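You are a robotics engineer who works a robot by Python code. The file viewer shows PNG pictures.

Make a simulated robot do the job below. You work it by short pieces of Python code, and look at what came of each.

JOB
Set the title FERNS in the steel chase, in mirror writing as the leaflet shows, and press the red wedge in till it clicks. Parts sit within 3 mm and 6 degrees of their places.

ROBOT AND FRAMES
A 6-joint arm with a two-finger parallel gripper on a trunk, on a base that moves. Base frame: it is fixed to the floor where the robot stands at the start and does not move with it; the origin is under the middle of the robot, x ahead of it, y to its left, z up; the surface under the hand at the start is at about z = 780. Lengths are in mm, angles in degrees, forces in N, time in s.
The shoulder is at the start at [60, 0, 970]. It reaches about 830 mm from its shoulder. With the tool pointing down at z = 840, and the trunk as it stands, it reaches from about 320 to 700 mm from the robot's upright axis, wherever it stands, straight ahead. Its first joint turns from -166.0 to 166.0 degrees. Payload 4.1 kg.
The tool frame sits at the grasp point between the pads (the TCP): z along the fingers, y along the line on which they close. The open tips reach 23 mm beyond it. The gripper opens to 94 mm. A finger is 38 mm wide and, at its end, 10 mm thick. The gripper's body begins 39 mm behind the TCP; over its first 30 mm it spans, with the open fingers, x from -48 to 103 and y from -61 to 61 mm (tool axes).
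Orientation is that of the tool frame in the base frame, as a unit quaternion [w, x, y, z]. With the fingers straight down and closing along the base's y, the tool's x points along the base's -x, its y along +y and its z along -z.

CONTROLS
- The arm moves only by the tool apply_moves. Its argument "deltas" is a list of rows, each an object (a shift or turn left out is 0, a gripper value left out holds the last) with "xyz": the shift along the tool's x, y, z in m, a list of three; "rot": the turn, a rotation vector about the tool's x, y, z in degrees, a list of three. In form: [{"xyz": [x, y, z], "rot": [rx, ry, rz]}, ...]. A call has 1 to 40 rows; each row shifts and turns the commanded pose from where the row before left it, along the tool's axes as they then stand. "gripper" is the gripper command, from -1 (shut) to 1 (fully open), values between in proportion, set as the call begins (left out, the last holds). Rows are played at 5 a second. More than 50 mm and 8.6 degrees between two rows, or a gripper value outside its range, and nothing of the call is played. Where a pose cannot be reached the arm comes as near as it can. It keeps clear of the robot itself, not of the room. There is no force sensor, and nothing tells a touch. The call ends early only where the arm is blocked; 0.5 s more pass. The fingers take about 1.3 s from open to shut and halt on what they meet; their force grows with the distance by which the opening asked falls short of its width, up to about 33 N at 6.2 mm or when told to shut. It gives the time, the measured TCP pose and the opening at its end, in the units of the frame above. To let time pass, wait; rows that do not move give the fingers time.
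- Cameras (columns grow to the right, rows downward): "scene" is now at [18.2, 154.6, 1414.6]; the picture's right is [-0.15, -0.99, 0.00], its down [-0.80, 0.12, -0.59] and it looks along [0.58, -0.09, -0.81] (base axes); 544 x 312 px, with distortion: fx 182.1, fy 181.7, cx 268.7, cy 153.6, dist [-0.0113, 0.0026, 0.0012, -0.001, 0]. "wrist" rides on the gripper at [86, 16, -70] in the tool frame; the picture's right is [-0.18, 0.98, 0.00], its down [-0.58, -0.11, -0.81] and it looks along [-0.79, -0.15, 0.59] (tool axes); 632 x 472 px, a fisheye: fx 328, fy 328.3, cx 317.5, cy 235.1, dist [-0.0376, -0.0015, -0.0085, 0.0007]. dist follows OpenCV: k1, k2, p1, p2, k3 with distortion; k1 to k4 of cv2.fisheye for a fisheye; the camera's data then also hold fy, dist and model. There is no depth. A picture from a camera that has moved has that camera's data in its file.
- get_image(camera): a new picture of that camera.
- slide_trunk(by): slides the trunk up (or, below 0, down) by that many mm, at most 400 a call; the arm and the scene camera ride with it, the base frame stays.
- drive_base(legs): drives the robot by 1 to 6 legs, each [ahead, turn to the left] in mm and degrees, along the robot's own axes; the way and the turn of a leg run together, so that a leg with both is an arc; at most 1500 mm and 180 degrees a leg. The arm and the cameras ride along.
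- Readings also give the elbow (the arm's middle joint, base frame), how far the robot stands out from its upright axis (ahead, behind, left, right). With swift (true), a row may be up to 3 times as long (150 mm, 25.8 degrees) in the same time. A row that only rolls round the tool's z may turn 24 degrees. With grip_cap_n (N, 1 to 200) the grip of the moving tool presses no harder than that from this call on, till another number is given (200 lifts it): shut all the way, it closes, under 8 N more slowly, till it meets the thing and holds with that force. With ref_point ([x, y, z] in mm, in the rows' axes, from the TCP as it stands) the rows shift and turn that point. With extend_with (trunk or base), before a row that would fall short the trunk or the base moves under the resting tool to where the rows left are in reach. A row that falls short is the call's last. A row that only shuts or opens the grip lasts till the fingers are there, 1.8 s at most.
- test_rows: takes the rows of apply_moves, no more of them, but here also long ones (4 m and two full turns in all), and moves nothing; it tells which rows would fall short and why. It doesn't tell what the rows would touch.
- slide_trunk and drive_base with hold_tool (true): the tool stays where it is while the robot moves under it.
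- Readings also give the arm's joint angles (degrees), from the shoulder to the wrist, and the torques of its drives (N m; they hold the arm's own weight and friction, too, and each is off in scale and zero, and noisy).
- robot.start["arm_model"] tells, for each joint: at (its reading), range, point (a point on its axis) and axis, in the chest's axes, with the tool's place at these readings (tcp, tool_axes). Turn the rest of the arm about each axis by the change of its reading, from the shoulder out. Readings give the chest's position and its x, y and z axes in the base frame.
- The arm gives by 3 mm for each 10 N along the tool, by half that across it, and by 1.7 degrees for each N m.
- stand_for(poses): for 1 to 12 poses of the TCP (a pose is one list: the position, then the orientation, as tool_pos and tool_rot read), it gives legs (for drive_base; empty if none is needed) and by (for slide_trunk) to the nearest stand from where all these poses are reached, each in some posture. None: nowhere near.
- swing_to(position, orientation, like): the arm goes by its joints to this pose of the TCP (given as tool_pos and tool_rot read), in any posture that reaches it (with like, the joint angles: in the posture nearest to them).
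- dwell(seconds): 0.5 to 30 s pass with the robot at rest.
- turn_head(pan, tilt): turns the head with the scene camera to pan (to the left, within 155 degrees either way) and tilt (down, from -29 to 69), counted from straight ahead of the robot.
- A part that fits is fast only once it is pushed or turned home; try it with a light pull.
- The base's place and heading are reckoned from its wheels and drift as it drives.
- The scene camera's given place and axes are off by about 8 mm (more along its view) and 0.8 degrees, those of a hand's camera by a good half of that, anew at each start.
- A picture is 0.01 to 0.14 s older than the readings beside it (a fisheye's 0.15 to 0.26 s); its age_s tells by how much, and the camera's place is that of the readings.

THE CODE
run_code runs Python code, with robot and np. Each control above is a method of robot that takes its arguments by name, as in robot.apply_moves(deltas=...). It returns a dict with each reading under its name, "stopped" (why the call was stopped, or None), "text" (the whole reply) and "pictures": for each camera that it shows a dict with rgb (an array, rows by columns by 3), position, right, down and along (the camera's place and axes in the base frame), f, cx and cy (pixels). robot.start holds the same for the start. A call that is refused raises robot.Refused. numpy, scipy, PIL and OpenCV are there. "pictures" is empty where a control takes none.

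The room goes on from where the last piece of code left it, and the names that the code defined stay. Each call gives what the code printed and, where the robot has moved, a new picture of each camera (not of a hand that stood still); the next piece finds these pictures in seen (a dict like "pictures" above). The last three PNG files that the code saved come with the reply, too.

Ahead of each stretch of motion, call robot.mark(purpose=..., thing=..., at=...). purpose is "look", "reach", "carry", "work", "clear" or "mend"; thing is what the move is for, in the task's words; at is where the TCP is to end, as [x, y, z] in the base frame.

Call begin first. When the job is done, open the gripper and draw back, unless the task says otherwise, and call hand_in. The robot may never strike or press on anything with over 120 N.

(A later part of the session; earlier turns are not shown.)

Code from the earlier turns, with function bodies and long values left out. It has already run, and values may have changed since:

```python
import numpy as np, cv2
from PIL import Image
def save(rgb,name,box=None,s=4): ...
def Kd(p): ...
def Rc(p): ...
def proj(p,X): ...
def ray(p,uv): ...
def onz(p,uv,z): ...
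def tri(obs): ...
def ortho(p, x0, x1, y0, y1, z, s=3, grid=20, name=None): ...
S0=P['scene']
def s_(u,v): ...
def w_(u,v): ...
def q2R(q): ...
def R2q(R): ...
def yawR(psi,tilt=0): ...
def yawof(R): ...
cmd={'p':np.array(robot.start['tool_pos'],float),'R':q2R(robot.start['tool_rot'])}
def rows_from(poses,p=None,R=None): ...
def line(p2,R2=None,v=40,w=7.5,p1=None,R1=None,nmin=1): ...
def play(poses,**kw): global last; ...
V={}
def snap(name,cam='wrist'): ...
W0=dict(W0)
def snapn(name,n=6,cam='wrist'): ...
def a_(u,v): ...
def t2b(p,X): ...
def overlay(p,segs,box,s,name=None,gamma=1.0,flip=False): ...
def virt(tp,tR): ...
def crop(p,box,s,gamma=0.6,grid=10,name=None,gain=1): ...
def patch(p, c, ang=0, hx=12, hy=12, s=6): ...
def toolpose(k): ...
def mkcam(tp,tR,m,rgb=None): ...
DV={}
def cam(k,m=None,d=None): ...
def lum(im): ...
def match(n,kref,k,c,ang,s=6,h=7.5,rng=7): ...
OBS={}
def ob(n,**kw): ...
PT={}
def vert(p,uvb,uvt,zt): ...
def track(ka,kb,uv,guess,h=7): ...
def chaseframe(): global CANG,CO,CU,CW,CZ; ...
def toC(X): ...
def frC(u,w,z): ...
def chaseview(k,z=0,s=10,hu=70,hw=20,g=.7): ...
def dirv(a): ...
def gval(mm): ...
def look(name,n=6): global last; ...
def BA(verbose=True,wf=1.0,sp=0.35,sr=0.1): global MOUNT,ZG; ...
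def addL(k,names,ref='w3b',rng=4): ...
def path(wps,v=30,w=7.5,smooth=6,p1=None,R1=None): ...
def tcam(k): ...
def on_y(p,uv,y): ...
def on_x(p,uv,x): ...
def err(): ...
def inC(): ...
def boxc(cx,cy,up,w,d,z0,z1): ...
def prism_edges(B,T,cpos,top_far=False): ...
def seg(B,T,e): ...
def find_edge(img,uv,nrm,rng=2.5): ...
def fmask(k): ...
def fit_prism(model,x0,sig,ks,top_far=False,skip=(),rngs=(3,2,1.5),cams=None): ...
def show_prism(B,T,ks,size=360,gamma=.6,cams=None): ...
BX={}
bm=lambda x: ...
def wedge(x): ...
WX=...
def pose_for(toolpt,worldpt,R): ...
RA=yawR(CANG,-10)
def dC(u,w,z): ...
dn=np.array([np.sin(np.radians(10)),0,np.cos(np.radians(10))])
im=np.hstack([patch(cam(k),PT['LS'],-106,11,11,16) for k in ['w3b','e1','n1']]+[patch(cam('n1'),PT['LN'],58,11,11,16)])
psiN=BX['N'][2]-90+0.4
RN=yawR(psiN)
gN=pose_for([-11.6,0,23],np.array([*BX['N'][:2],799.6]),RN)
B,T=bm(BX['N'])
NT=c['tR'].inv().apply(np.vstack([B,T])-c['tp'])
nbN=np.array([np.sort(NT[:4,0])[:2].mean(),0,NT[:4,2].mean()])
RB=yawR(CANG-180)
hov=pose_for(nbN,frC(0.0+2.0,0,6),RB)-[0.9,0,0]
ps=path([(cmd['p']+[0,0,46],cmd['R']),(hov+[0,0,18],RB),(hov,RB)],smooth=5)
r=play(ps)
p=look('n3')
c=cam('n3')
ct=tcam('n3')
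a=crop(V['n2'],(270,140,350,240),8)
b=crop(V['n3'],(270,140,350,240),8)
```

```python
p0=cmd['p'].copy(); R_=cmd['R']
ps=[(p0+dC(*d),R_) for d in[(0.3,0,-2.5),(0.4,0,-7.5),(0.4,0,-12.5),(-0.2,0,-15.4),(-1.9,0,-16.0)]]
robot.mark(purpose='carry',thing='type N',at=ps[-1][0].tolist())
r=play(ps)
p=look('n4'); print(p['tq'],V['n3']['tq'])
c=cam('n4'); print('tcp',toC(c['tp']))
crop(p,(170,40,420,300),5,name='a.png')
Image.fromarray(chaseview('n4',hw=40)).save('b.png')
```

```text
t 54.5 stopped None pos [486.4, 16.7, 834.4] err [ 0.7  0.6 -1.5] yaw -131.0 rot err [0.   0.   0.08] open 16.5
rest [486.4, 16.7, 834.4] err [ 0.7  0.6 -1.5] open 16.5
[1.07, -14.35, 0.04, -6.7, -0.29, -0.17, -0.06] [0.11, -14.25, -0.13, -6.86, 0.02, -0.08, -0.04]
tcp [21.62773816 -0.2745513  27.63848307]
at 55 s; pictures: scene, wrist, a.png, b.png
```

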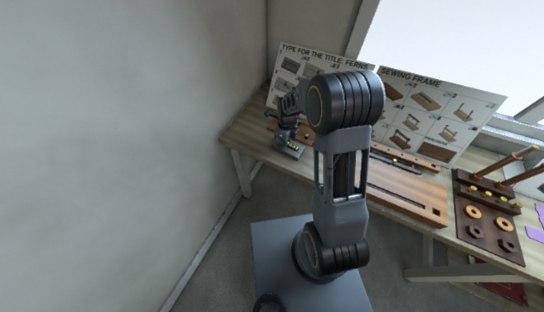

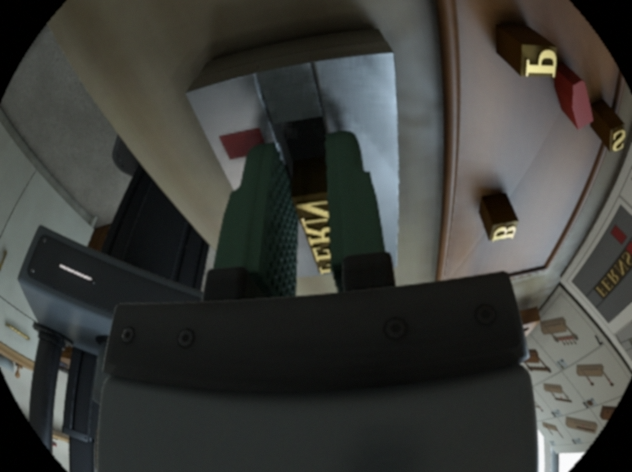

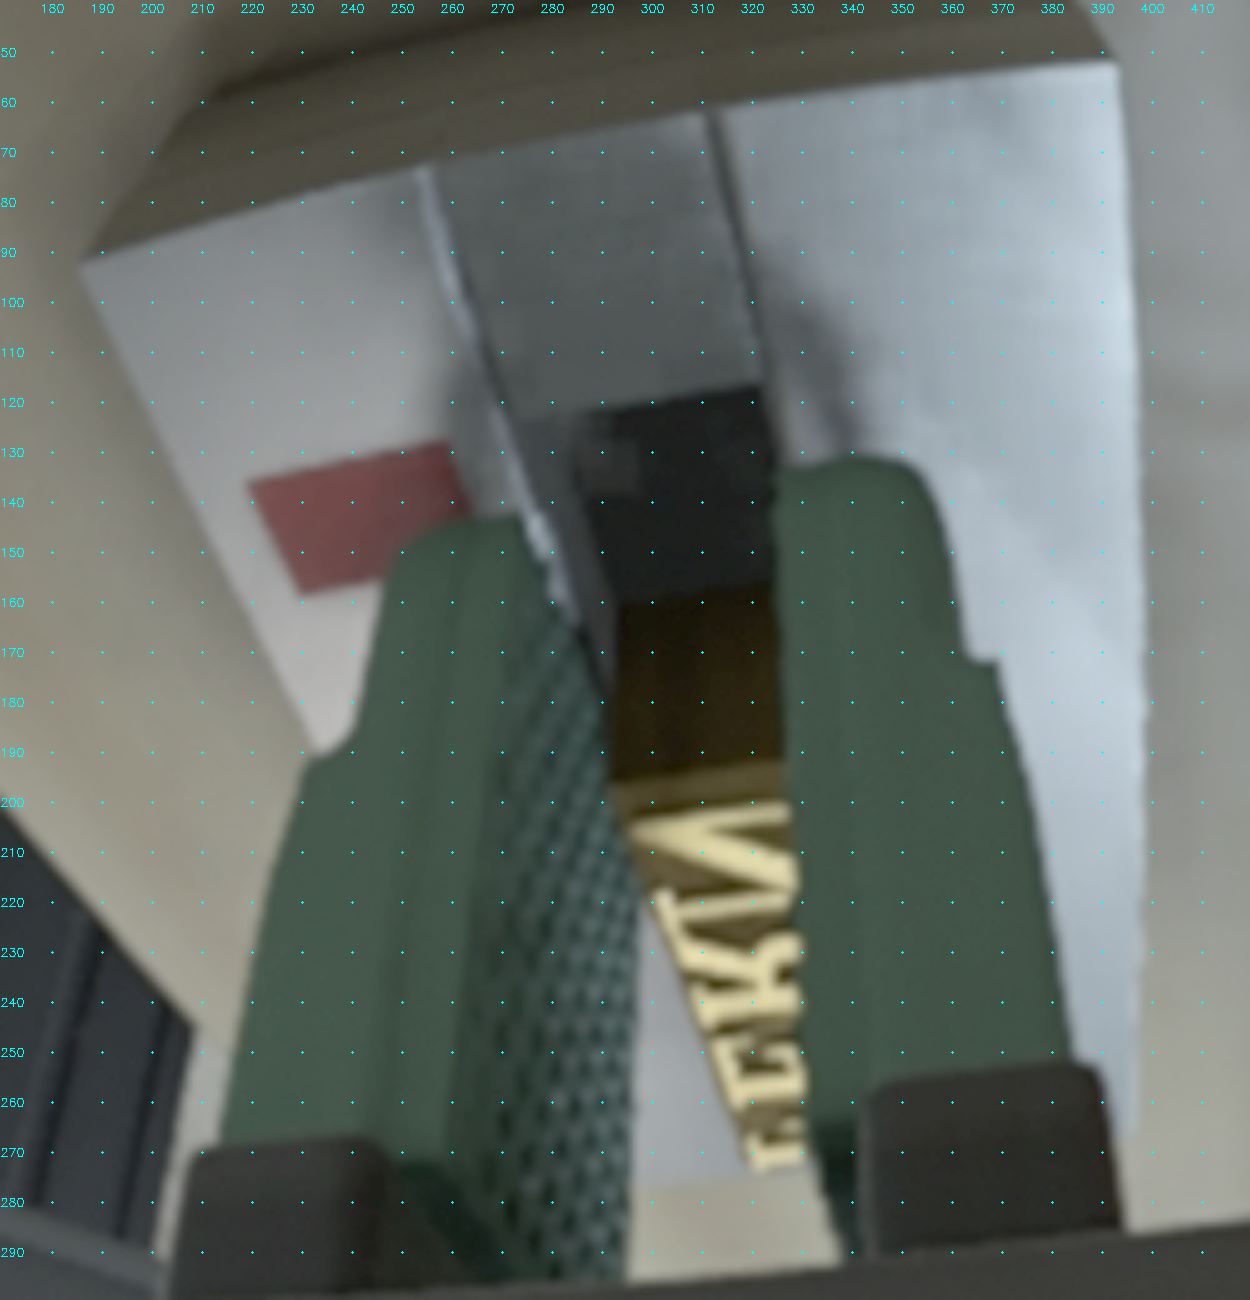

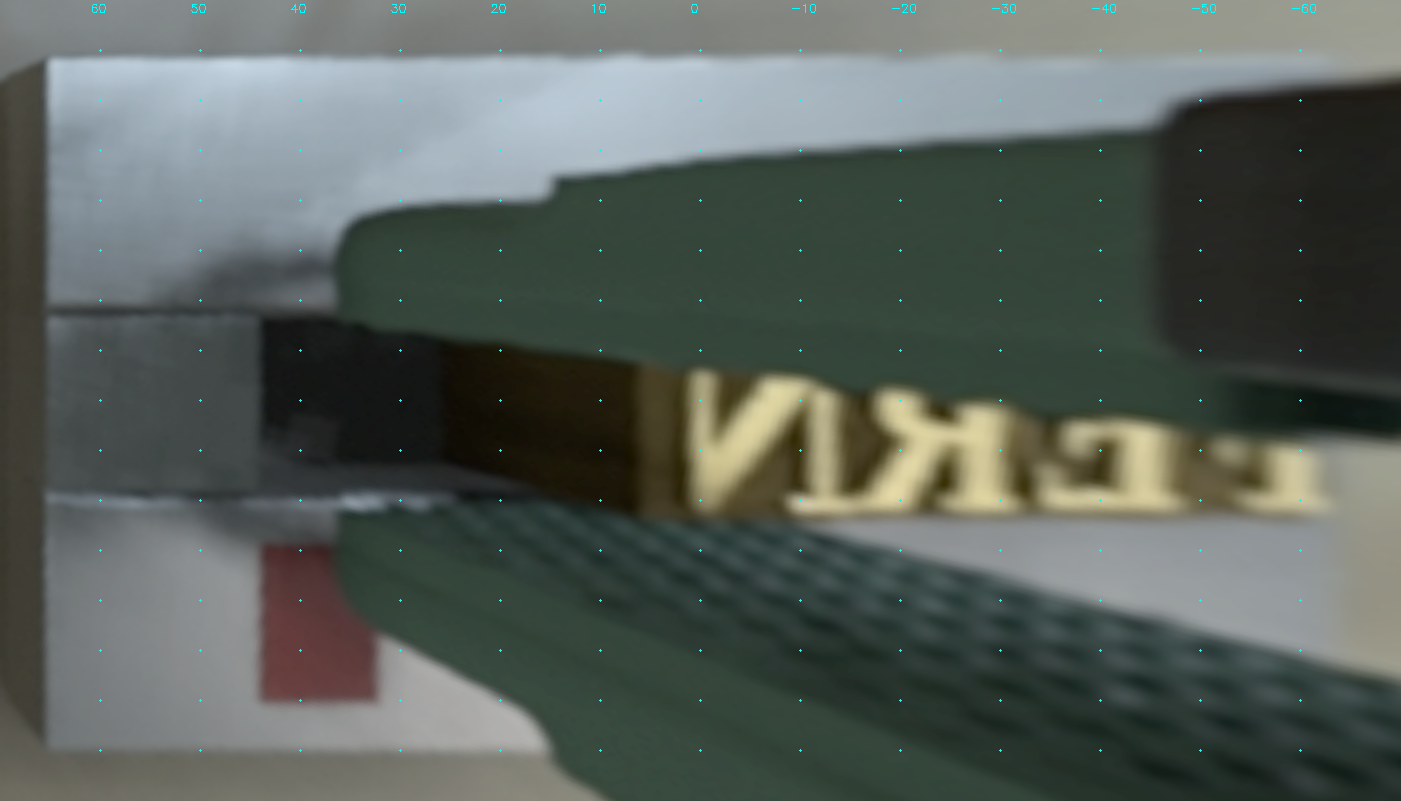

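```python
robot.mark(purpose='clear',thing='type N',at=(cmd['p']+[0,0,25]).tolist())
r=play([(cmd['p']+dC(0.5,0,0.4),cmd['R'])],gripper=gval(24))
BX['S']=fit_prism(bm,BX['S'],[2,2,5,2,.5,.7,1],['w2','n1','n2','r1','e1'])
psiS=BX['S'][2]+90; RS=yawR(psiS,-10)
gS=pose_for([18.5,0,23],np.array([*BX['S'][:2],799.3])-dirv(psiS)*3.4,RS); print(gS)
robot.mark(purpose='reach',thing='type S',at=gS.tolist())
ps=path([(cmd['p']+[0,0,28],cmd['R']),(gS+[-1.2,0.7,36],RS),(gS+[-1.2,0.7,20],RS)],smooth=5)
print(robot.test_rows(deltas=rows_from(ps))['text'])
r=play(ps)
p=look('s1',10)
addL('s1','BSPH'); BA(False); chaseframe(); print(DV['s1'],cam('s1')['tp']-cmd['p'])
BX['S']=fit_prism(bm,BX['S'],[2,2,5,2,.5,.7,1],['w2','n1','n2','s1'])
Image.fromarray(show_prism(*bm(BX['S']),['w2','n1','s1'],450)).save('b.png')
im=patch(cam('s1'),PT['LS'],BX['S'][2],11,11,24); im=(255*(im/255.)**.7).astype(np.uint8); Image.fromarray(np.hstack([im,im[::-1,::-1]])).save('c.png')
```

```text
t 55.8 stopped None pos [486.4, 16.4, 834.3] err [ 0.4 -0.1 -2. ] yaw -131.0 rot err [0.   0.   0.08] open 24.5
fit [ 609.2   -82.54 -108.54   13.39   15.71  785.99  807.48] sd [0.17 0.07 0.66 0.48 0.15 0.19 0.16] n 193 rms 0.66
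[619.46424119 -85.98616169 825.16306961]
every row is in reach
t 60.0 stopped None pos [618.9, -84.9, 843.9] err [ 0.6  0.4 -1.3] yaw -18.5 rot err [-0.    0.    0.05] open 24.5
rest [618.9, -84.8, 844.1] err [ 0.6  0.5 -1.1] open 24.5
B [100.4 -13.8] 0.08 [-2.8  4. ]
S [303.  122.1] 0.86 [-0.1  0.3]
P [460.7   0.5] 0.45 [-0.4  1.5]
H [478.2 122. ] 0.96 [ 0.7 -0.1]
mount [-1.48  1.33  0.95 -0.46 -0.26 -0.11] sd [0.17 0.12 0.42 0.04 0.06 0.07] fing [ -0.75   0.9   -0.05 -28.84] z {'C': 807.22, 'L': 808.39, 'T': 784.64, 'U': 804.95} [0.44 0.43 0.86 0.8 ]
chase [472.63   0.16 807.22] ang 48.99
[ 0.06851495 -0.09033156 -0.18633011 -0.00612214 -0.00583123 -0.02533213] [ 0.66001008 -0.72168948 -0.57712677]
fit [ 606.8   -81.57 -103.94    7.48   16.14  785.79  809.42] sd [0.46 0.13 0.89 1.2  0.21 0.32 0.26] n 145 rms 0.68
at 61 s; pictures: scene, wrist, b.png, c.png
```

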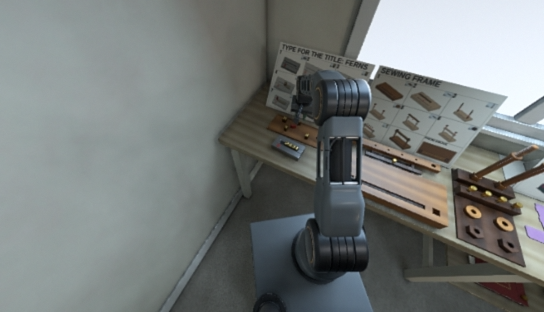

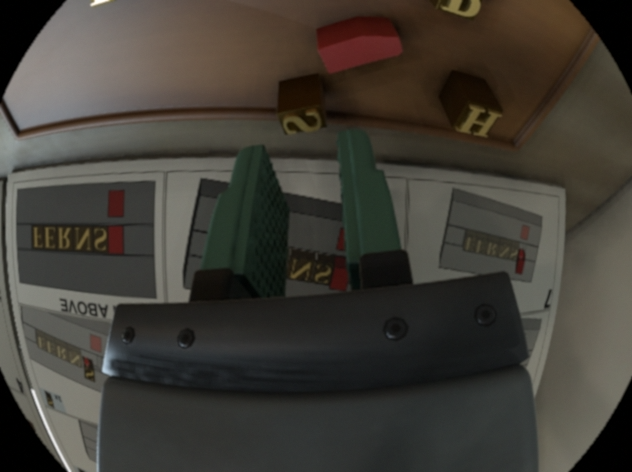

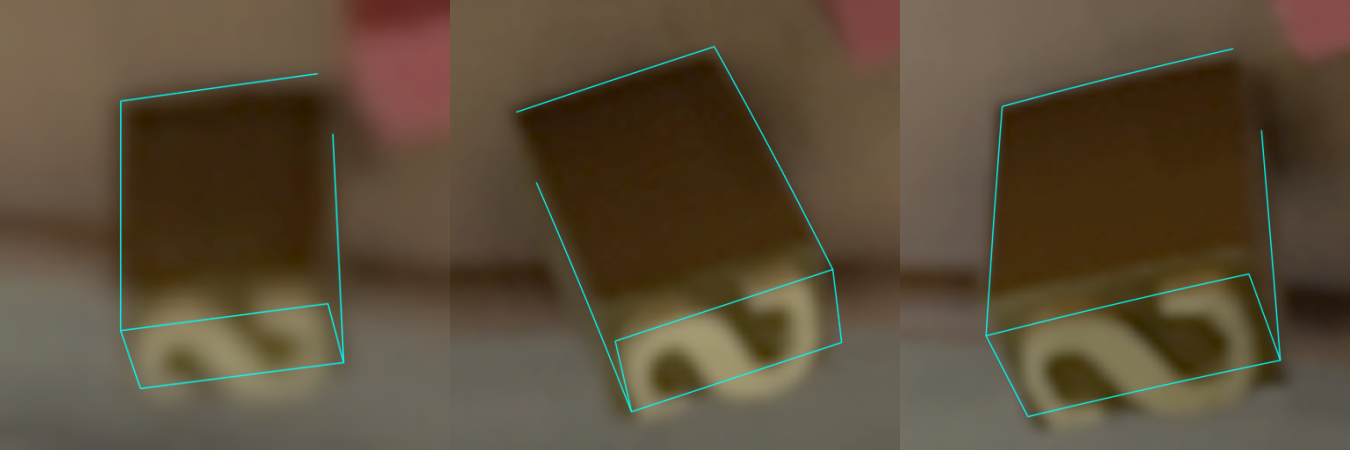

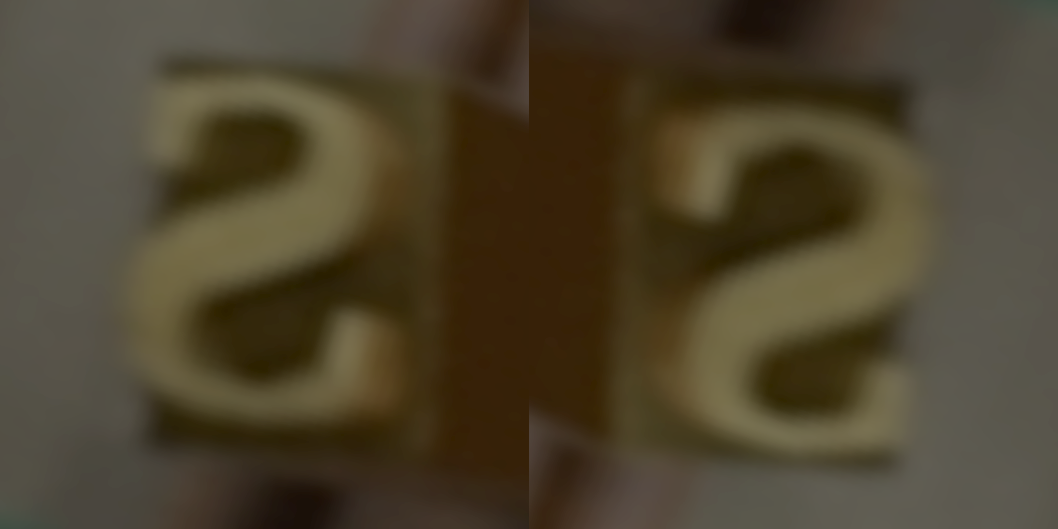

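```python
BX['S']=fit_prism(bm,[609.4,-82.7,-105.5,12.6,16.3,785.0,806.0],[1,1,3,.3,.1,.2,.1],['w3b','n1','n2','n3','n4','s1'],rngs=(1.5,1.2,1))
Image.fromarray(show_prism(*bm(BX['S']),['n3','n1','s1'],450)).save('b.png')
WX=fit_prism(wedge,WX,[2,2,5,2,2,2,2,1,1],['w3b','n1','n2','n3','n4','s1','r3','e4'],top_far=True)
print(np.round(wedge(WX)[1],1))
Image.fromarray(show_prism(*wedge(WX),['n3','n1','s1','e4'],390)).save('a.png')
im=crop(V['s1'],(430,180,575,320),8,gamma=.8,grid=0); Image.fromarray(np.ascontiguousarray(im[::-1,::-1])).save('c.png')
```

```text
fit [ 609.03  -82.54 -107.25   11.43   16.49  785.23  806.08] sd [0.08 0.06 0.54 0.2  0.11 0.12 0.09] n 232 rms 0.46
fit [597.85 -64.56  83.82  26.58  11.39  15.52   7.19 785.66 802.02] sd [0.1  0.07 0.31 0.09 0.08 0.36 0.16 0.1  0.07] n 552 rms 0.55
[[597.9 -64.6 802. ]
 [600.7 -38.1 802. ]
 [593.6 -37.4 802. ]
 [588.2 -47.9 802. ]
 [586.5 -63.3 802. ]]
at 61 s; pictures: b.png, a.png, c.png
```

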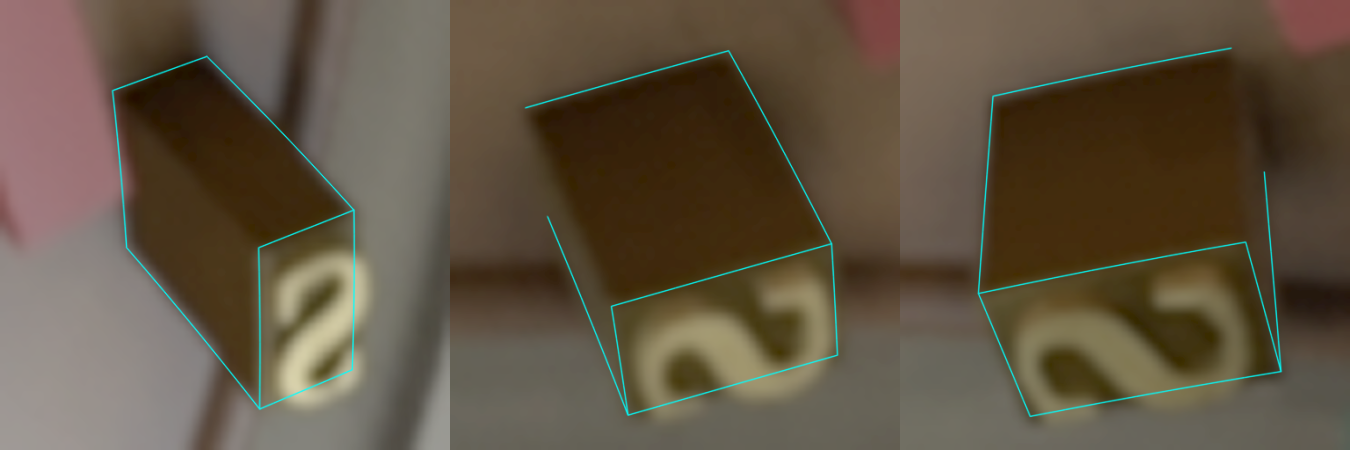

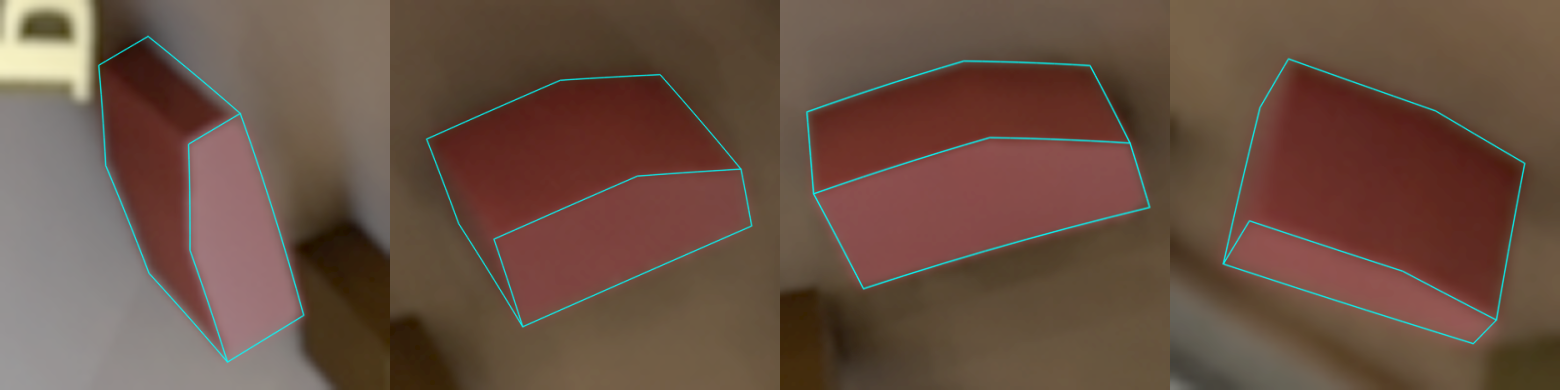

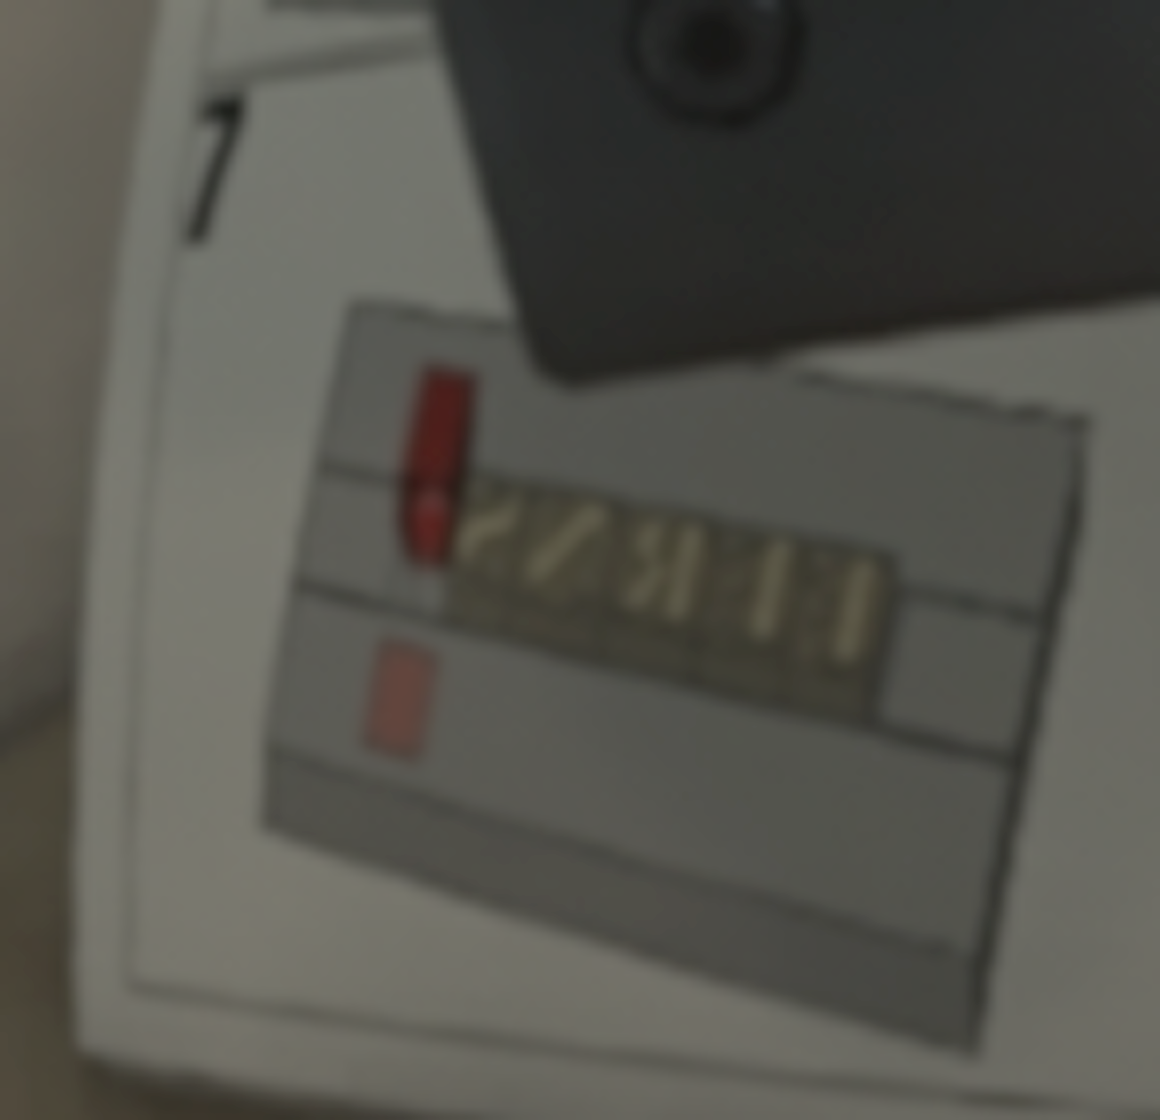

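```python
psiS=BX['S'][2]+90+0.8; RS=yawR(psiS,-10)
gS=pose_for([18.5,0,23],np.array([*BX['S'][:2],799.2])-dirv(psiS)*3.2,RS)
robot.mark(purpose='reach',thing='type S',at=gS.tolist())
r=play(line(gS-[0.9,-0.5,-0.6],RS,v=8))
r=play([(cmd['p'],cmd['R'])],gripper=-1,grip_cap_n=15)
assert 15.5<r['opening']<17.2
nbS=np.array([22.9,0,35.3])
hov=pose_for(nbS,frC(17.0+2.0,0,6),RA)-[0.7,-0.7,0]
ps=path([(cmd['p']+[0,0,44],cmd['R']),(hov+[0,0,18],RA),(hov,RA)],smooth=5)
print(len(ps),hov,robot.test_rows(deltas=rows_from(ps))['text'])
robot.mark(purpose='carry',thing='type S',at=pose_for(nbS,frC(17,0,-11),RA).tolist())
r=play(ps)
p=look('s3')
crop(p,(190,0,440,200),6,name='a.png')
Image.fromarray(chaseview('s3',hw=40)).save('b.png')
```

```text
t 61.6 stopped None pos [619.8, -86.2, 826.2] err [ 1.1 -1.   0.5] yaw -16.5 rot err [ 0.08  0.13 -0.05] open 24.5
t 62.8 stopped None pos [619.7, -86.1, 826.2] err [ 1.  -0.9  0.5] yaw -16.5 rot err [ 0.08  0.13 -0.05] open 16.1
13 [495.1863959   27.58067242 851.96370944] every row is in reach
t 65.8 stopped None pos [497.5, 27.6, 851.3] err [ 2.3  0.  -0.7] yaw 48.8 rot err [ 0.04 -0.07 -0.19] open 16.2
rest [497.6, 27.5, 851.7] err [ 2.4 -0.1 -0.3] open 16.2
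at 66 s; pictures: scene, wrist, a.png, b.png
```

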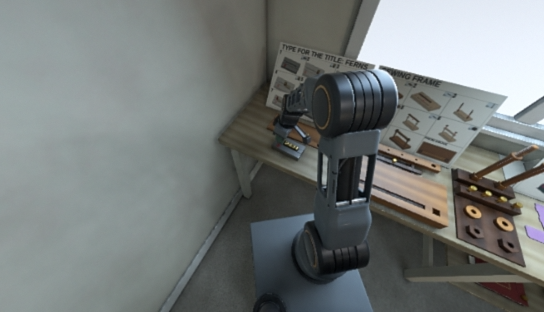

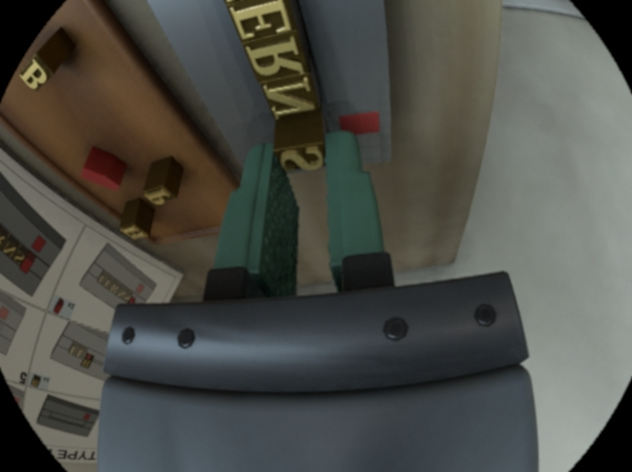

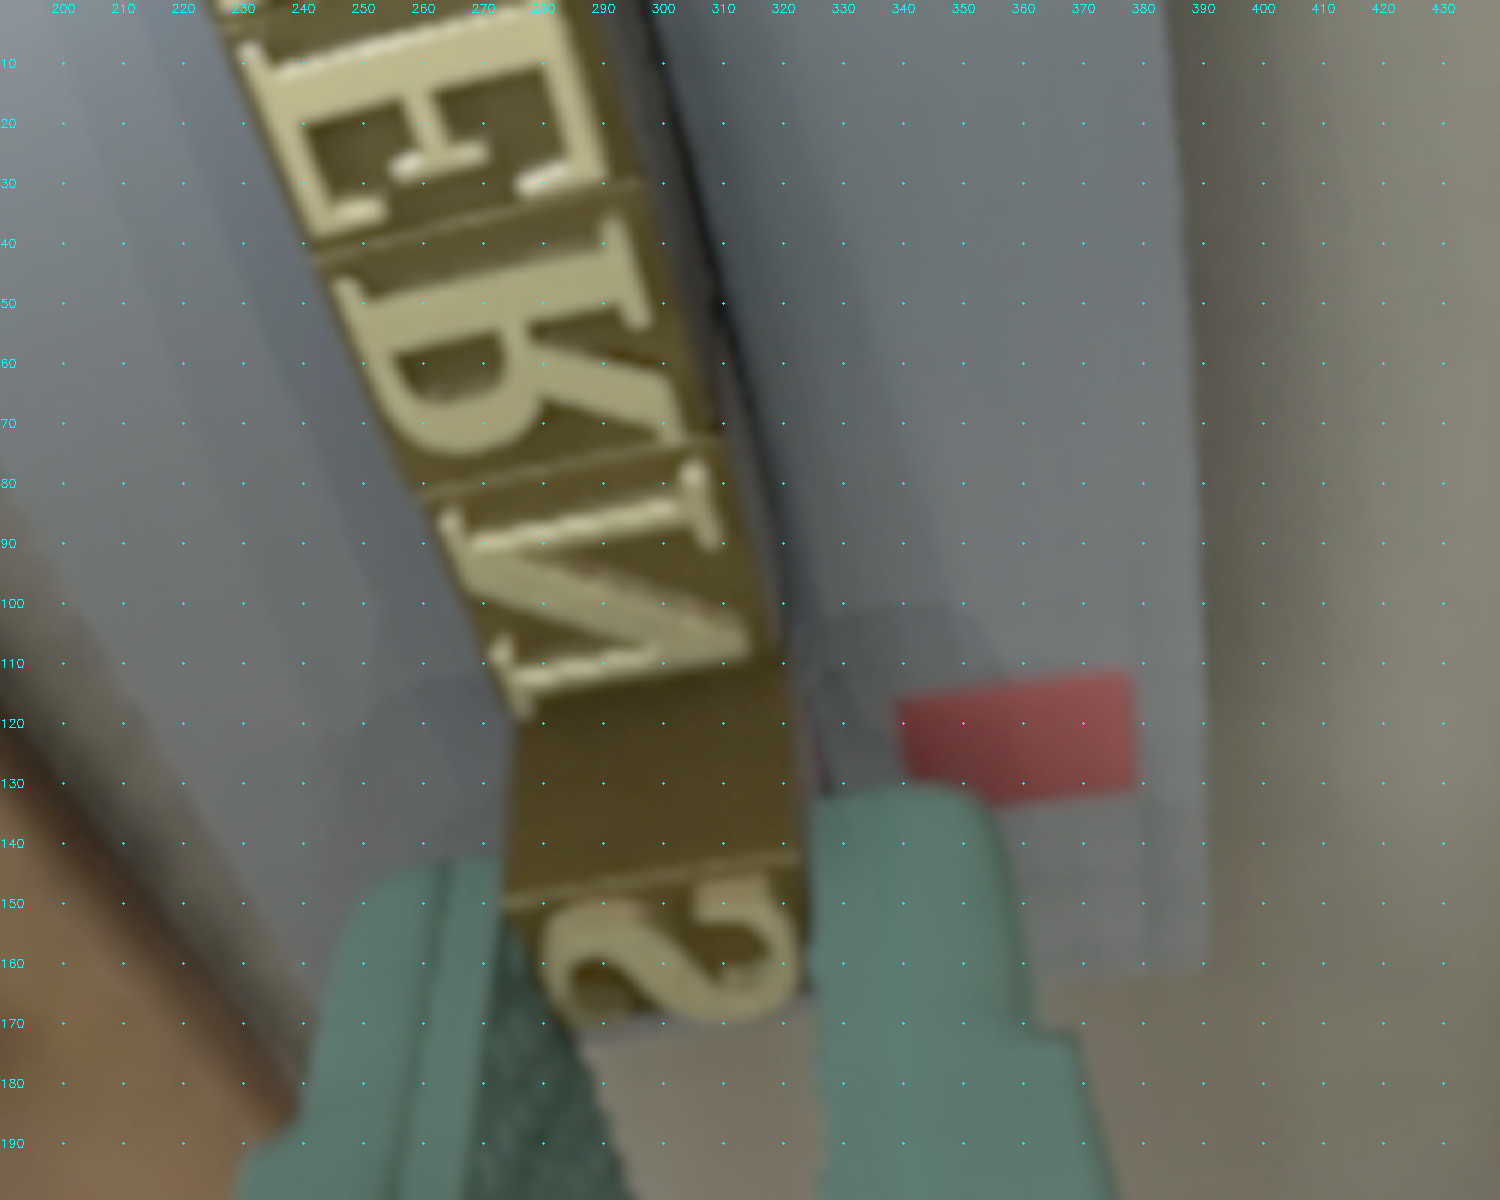

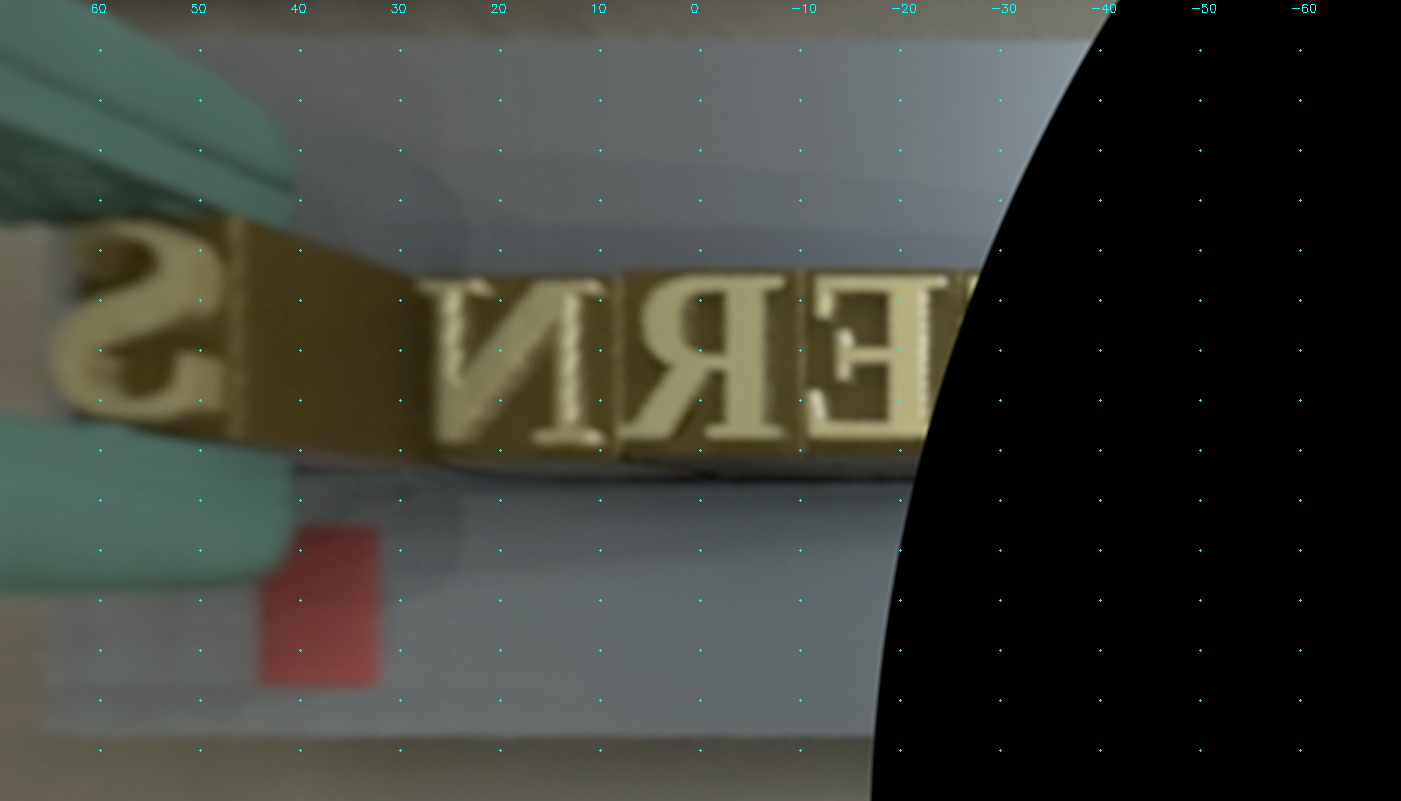

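```python
ob('Cr1',s3=(338,116));ob('Cr3',s3=(378.3,110.7));ob('Cr4',s3=(379.3,131));ob('Cnl',s3=(390.3,160.5))
addL('s3','BPH'); 
print([np.round(OBS[n]['s3']-proj(cam('s3'),PT[n]),1) for n in('Cr1','Cr3','Cr4','Cnl')])
BA(False); chaseframe(); print(DV['s3'])
print([np.round(OBS[n]['s3']-proj(cam('s3'),PT[n]),1) for n in OBS if 's3' in OBS[n]])
c=cam('s3'); ct=tcam('s3')
print(on_x(ct,(272.8,150.5),20),on_x(ct,(323,142),20))
print('R shoulder',toC(onz(c,[(241.5,43.2),(296.5,29.8)],CZ+9.9)),'N shoulder',toC(onz(c,[(258.5,82.5),(310,72.7)],CZ+9.9)),'N far',toC(onz(c,[(276.5,119.3)],CZ+12.1)))
shS=on_x(ct,(297.9,146.1),20.0); nbS=shS+21*dn; print(shS,nbS,toC(c['tp']+c['tR'].apply(nbS)),'err',c['tp']-cmd['p'])
Image.fromarray(chaseview('s3',hw=40)).save('b.png')
```

```text
B [32.5 75.4] 0.98 [-0.3  2.1]
P [155.3 196.8] 0.93 [-1.3  0.6]
H [132.6 232.3] 0.88 [-0.8  0. ]
[array([-3.6,  1.2]), array([-2.4,  0.7]), array([-2.5,  0.7]), array([-2.6,  0.9])]
mount [-1.51  1.35  0.99 -0.45 -0.26 -0.1 ] sd [0.17 0.12 0.42 0.04 0.06 0.07] fing [ -0.78   0.9   -0.04 -28.81] z {'C': 807.23, 'L': 808.39, 'T': 784.65, 'U': 804.95} [0.44 0.42 0.86 0.8 ]
chase [472.73   0.13 807.22] ang 48.97
[-1.06507066  0.32395208  0.09416064  0.01327075 -0.00417819 -0.00547372]
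[array([-0.1,  0.2]), array([-0.5,  0.1]), array([-0.2,  0. ]), array([-0.1, -0.3]), array([0.4, 0.3]), array([ 0.3, -0.2]), array([ 0.1, -0.1])]
[20.         -8.3169951  15.54264461] [20.          8.35681007 15.72392058]
R shoulder [[-15.43271543   8.86145947   9.9       ]
 [-15.61631446  -7.72324774   9.9       ]] N shoulder [[ 0.92883859  8.62804686  9.9       ]
 [ 1.16374517 -8.25321285  9.9       ]] N far [[16.99568302  6.9588726  12.1       ]]
[20.          0.13406246 15.6055868 ] [23.64661173  0.13406246 36.28654962] [18.43063837 -0.34286594  4.45278477] err [ 0.53072878 -0.67374353 -0.39078357]
at 66 s; pictures: b.png
```

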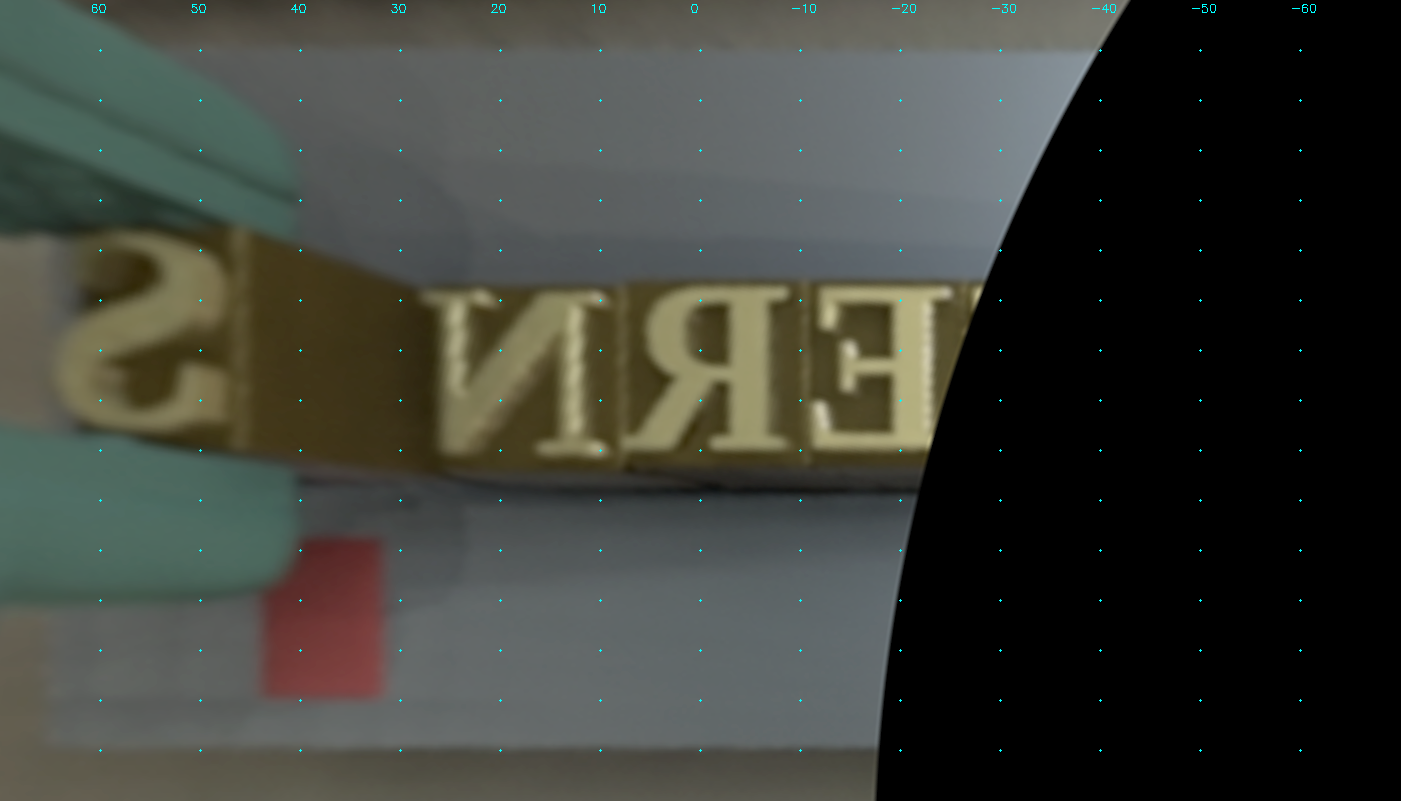

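```python
p0=cmd['p'].copy(); R_=cmd['R']
ps=[(p0+dC(*d),R_) for d in[(0.8,0.3,-2.2),(1.0,0.4,-7),(1.0,0.4,-12),(0.4,0.4,-14.7),(-1.3,0.4,-15.2)]]
robot.mark(purpose='carry',thing='type S',at=ps[-1][0].tolist())
r=play(ps)
p=look('s4'); print(p['tq'],V['s3']['tq'])
c=cam('s4'); print('S near bottom',toC(c['tp']+c['tR'].apply(nbS)))
crop(p,(170,0,420,220),6,name='a.png')
Image.fromarray(chaseview('s4',z=9.9,hw=40)).save('b.png')
```

```text
t 67.5 stopped None pos [495.5, 27.1, 835.6] err [ 0.9  0.8 -1.2] yaw 49.1 rot err [ 0.   -0.34  0.15] open 16.2
rest [495.5, 27.1, 835.6] err [ 0.9  0.8 -1.2] open 16.2
[0.42, -13.59, -0.03, -6.09, 0.01, 0.04, -0.02] [0.21, -13.98, -0.12, -6.88, 0.1, -0.19, 0.01]
S near bottom [ 19.13726798   0.44887574 -11.35195291]
at 68 s; pictures: scene, wrist, a.png, b.png
```

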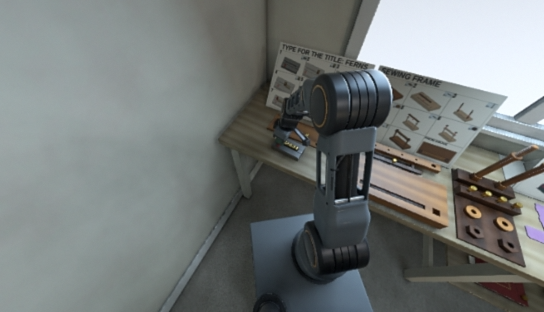

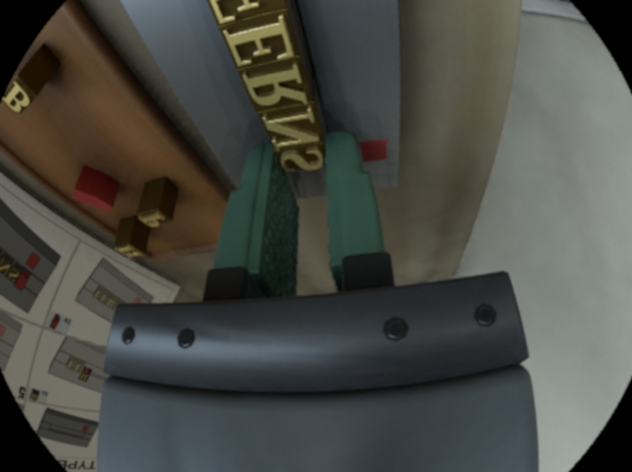

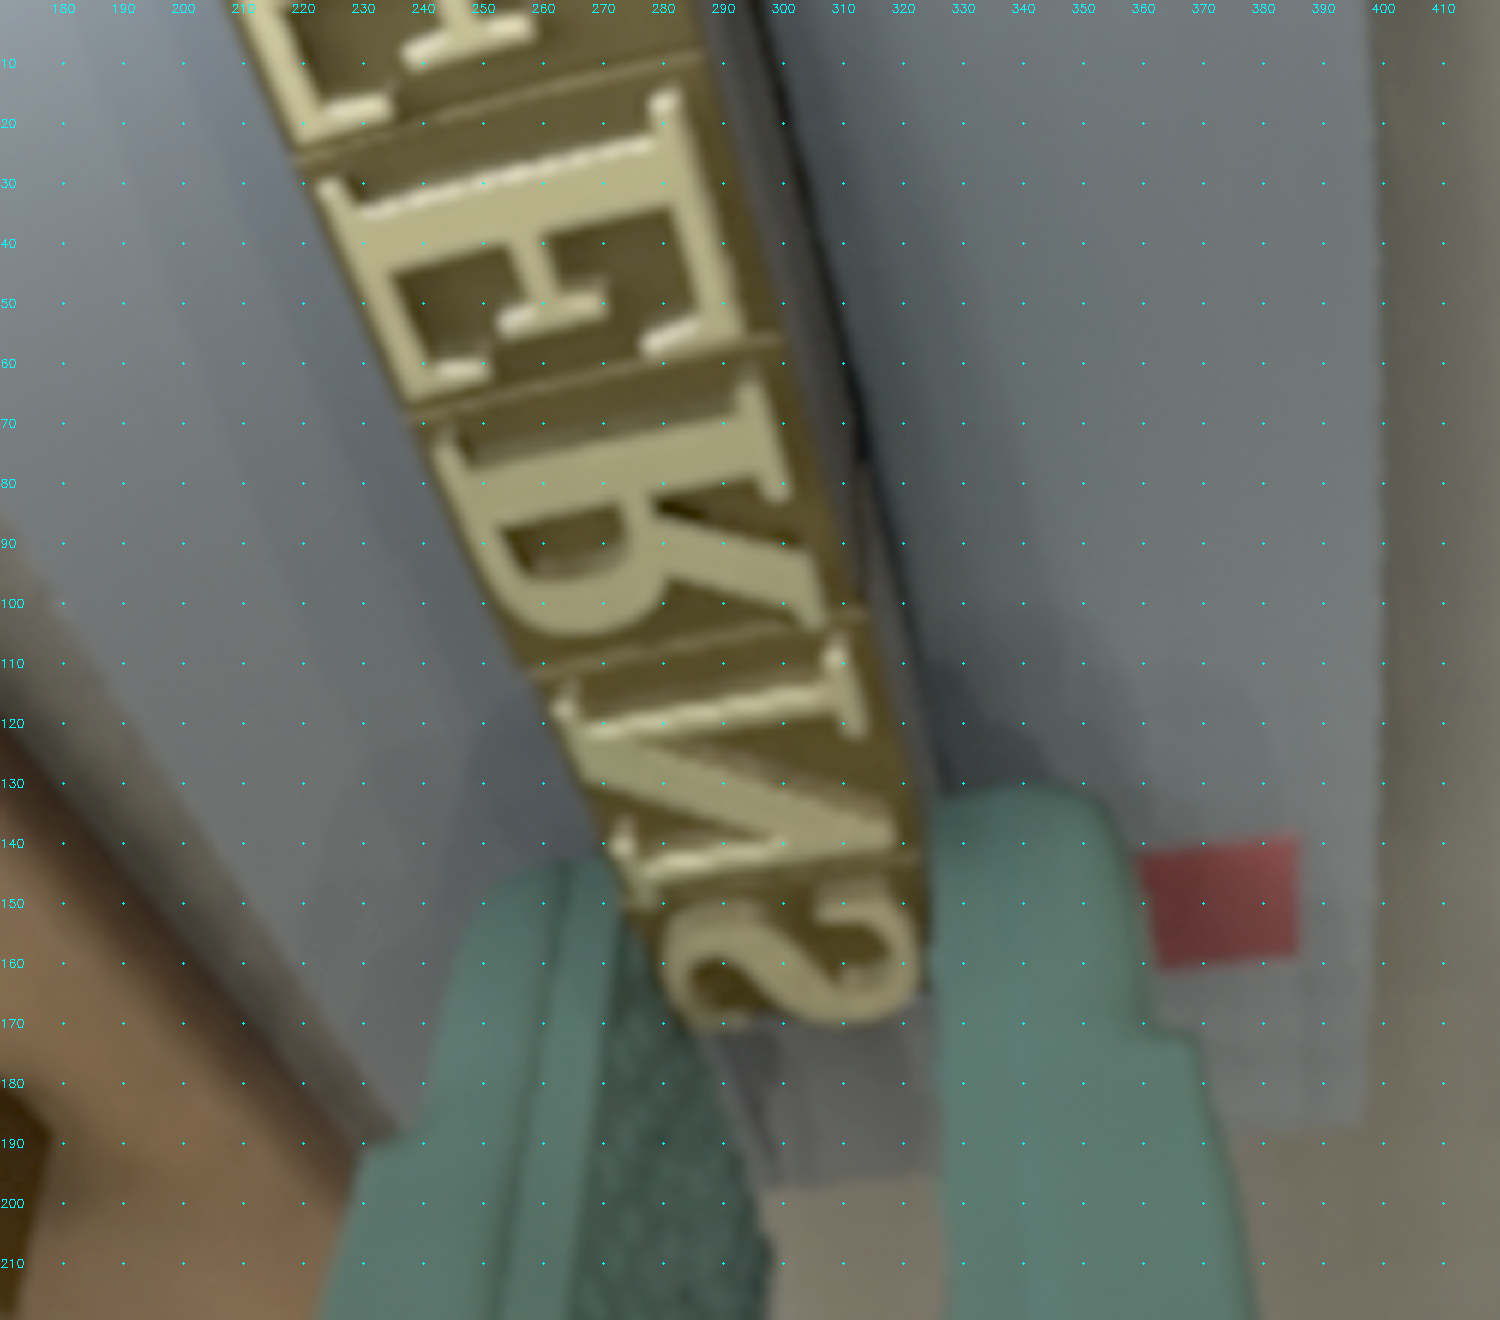

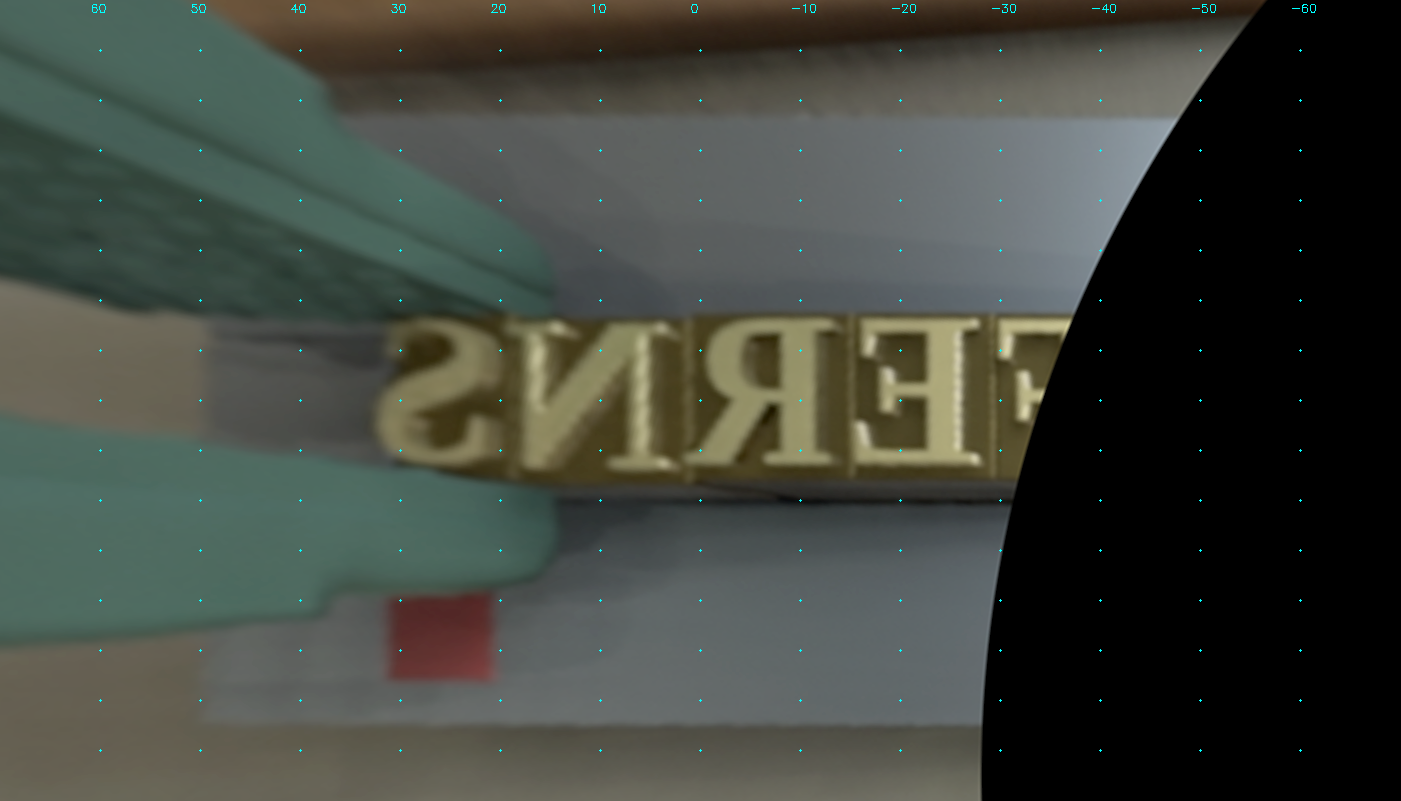

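```python
ct=tcam('w3b')
print('rail lower edge',onz(ct,[(115,305),(300,296),(509,271)],-39))
xr=onz(ct,[(300,296)],-39)[0][0]
for uv in[(104,368),(527,357),(300,391),(103,380),(527,367),(99,465),(537,465)]: print(uv,np.round(on_x(ct,uv,xr),1))
def boxsegs(x0,x1,y0,y1,z0,z1):
    s=[]
    for z in(z0,z1): s.append([[x0,y0,z],[x1,y0,z],[x1,y1,z],[x0,y1,z],[x0,y0,z]])
    for x in(x0,x1):
        for y in(y0,y1): s.append([[x,y,z0],[x,y,z1]])
    return s
segs=[(t2b(W0,s),(0,255,255)) for s in boxsegs(-48,103,-61,61,-39,-69)]+[(t2b(W0,s),(255,255,0)) for s in boxsegs(-19,19,47,57,23,-29)]
a=overlay(S0,segs,(355,20,500,165),6,gamma=.6);b=overlay(S0,[],(355,20,500,165),6,gamma=.6)
Image.fromarray(np.hstack([a,b])).save('a.png')
ps_=snapn('sc1',10,'scene'); crop(ps_,(250,70,340,175),10,name='b.png',grid=0)
crop(V['s1'],(0,130,632,330),2.5,name='c.png',grid=20)
```

```text
rail lower edge [[ 23.45985285 -49.77519461 -39.        ]
 [ 24.31763189   3.18313553 -39.        ]
 [ 23.67615229  48.53404819 -39.        ]]
(104, 368) [ 24.3 -47.9 -57.5]
(527, 357) [ 24.3  47.3 -58.5]
(300, 391) [ 24.3   3.4 -58.9]
(103, 380) [ 24.3 -47.6 -60.8]
(527, 367) [ 24.3  46.9 -60.5]
(99, 465) [ 24.3 -46.8 -84.4]
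(537, 465) [ 24.3  47.  -81.3]
at 68 s; pictures: a.png, b.png, c.png
```

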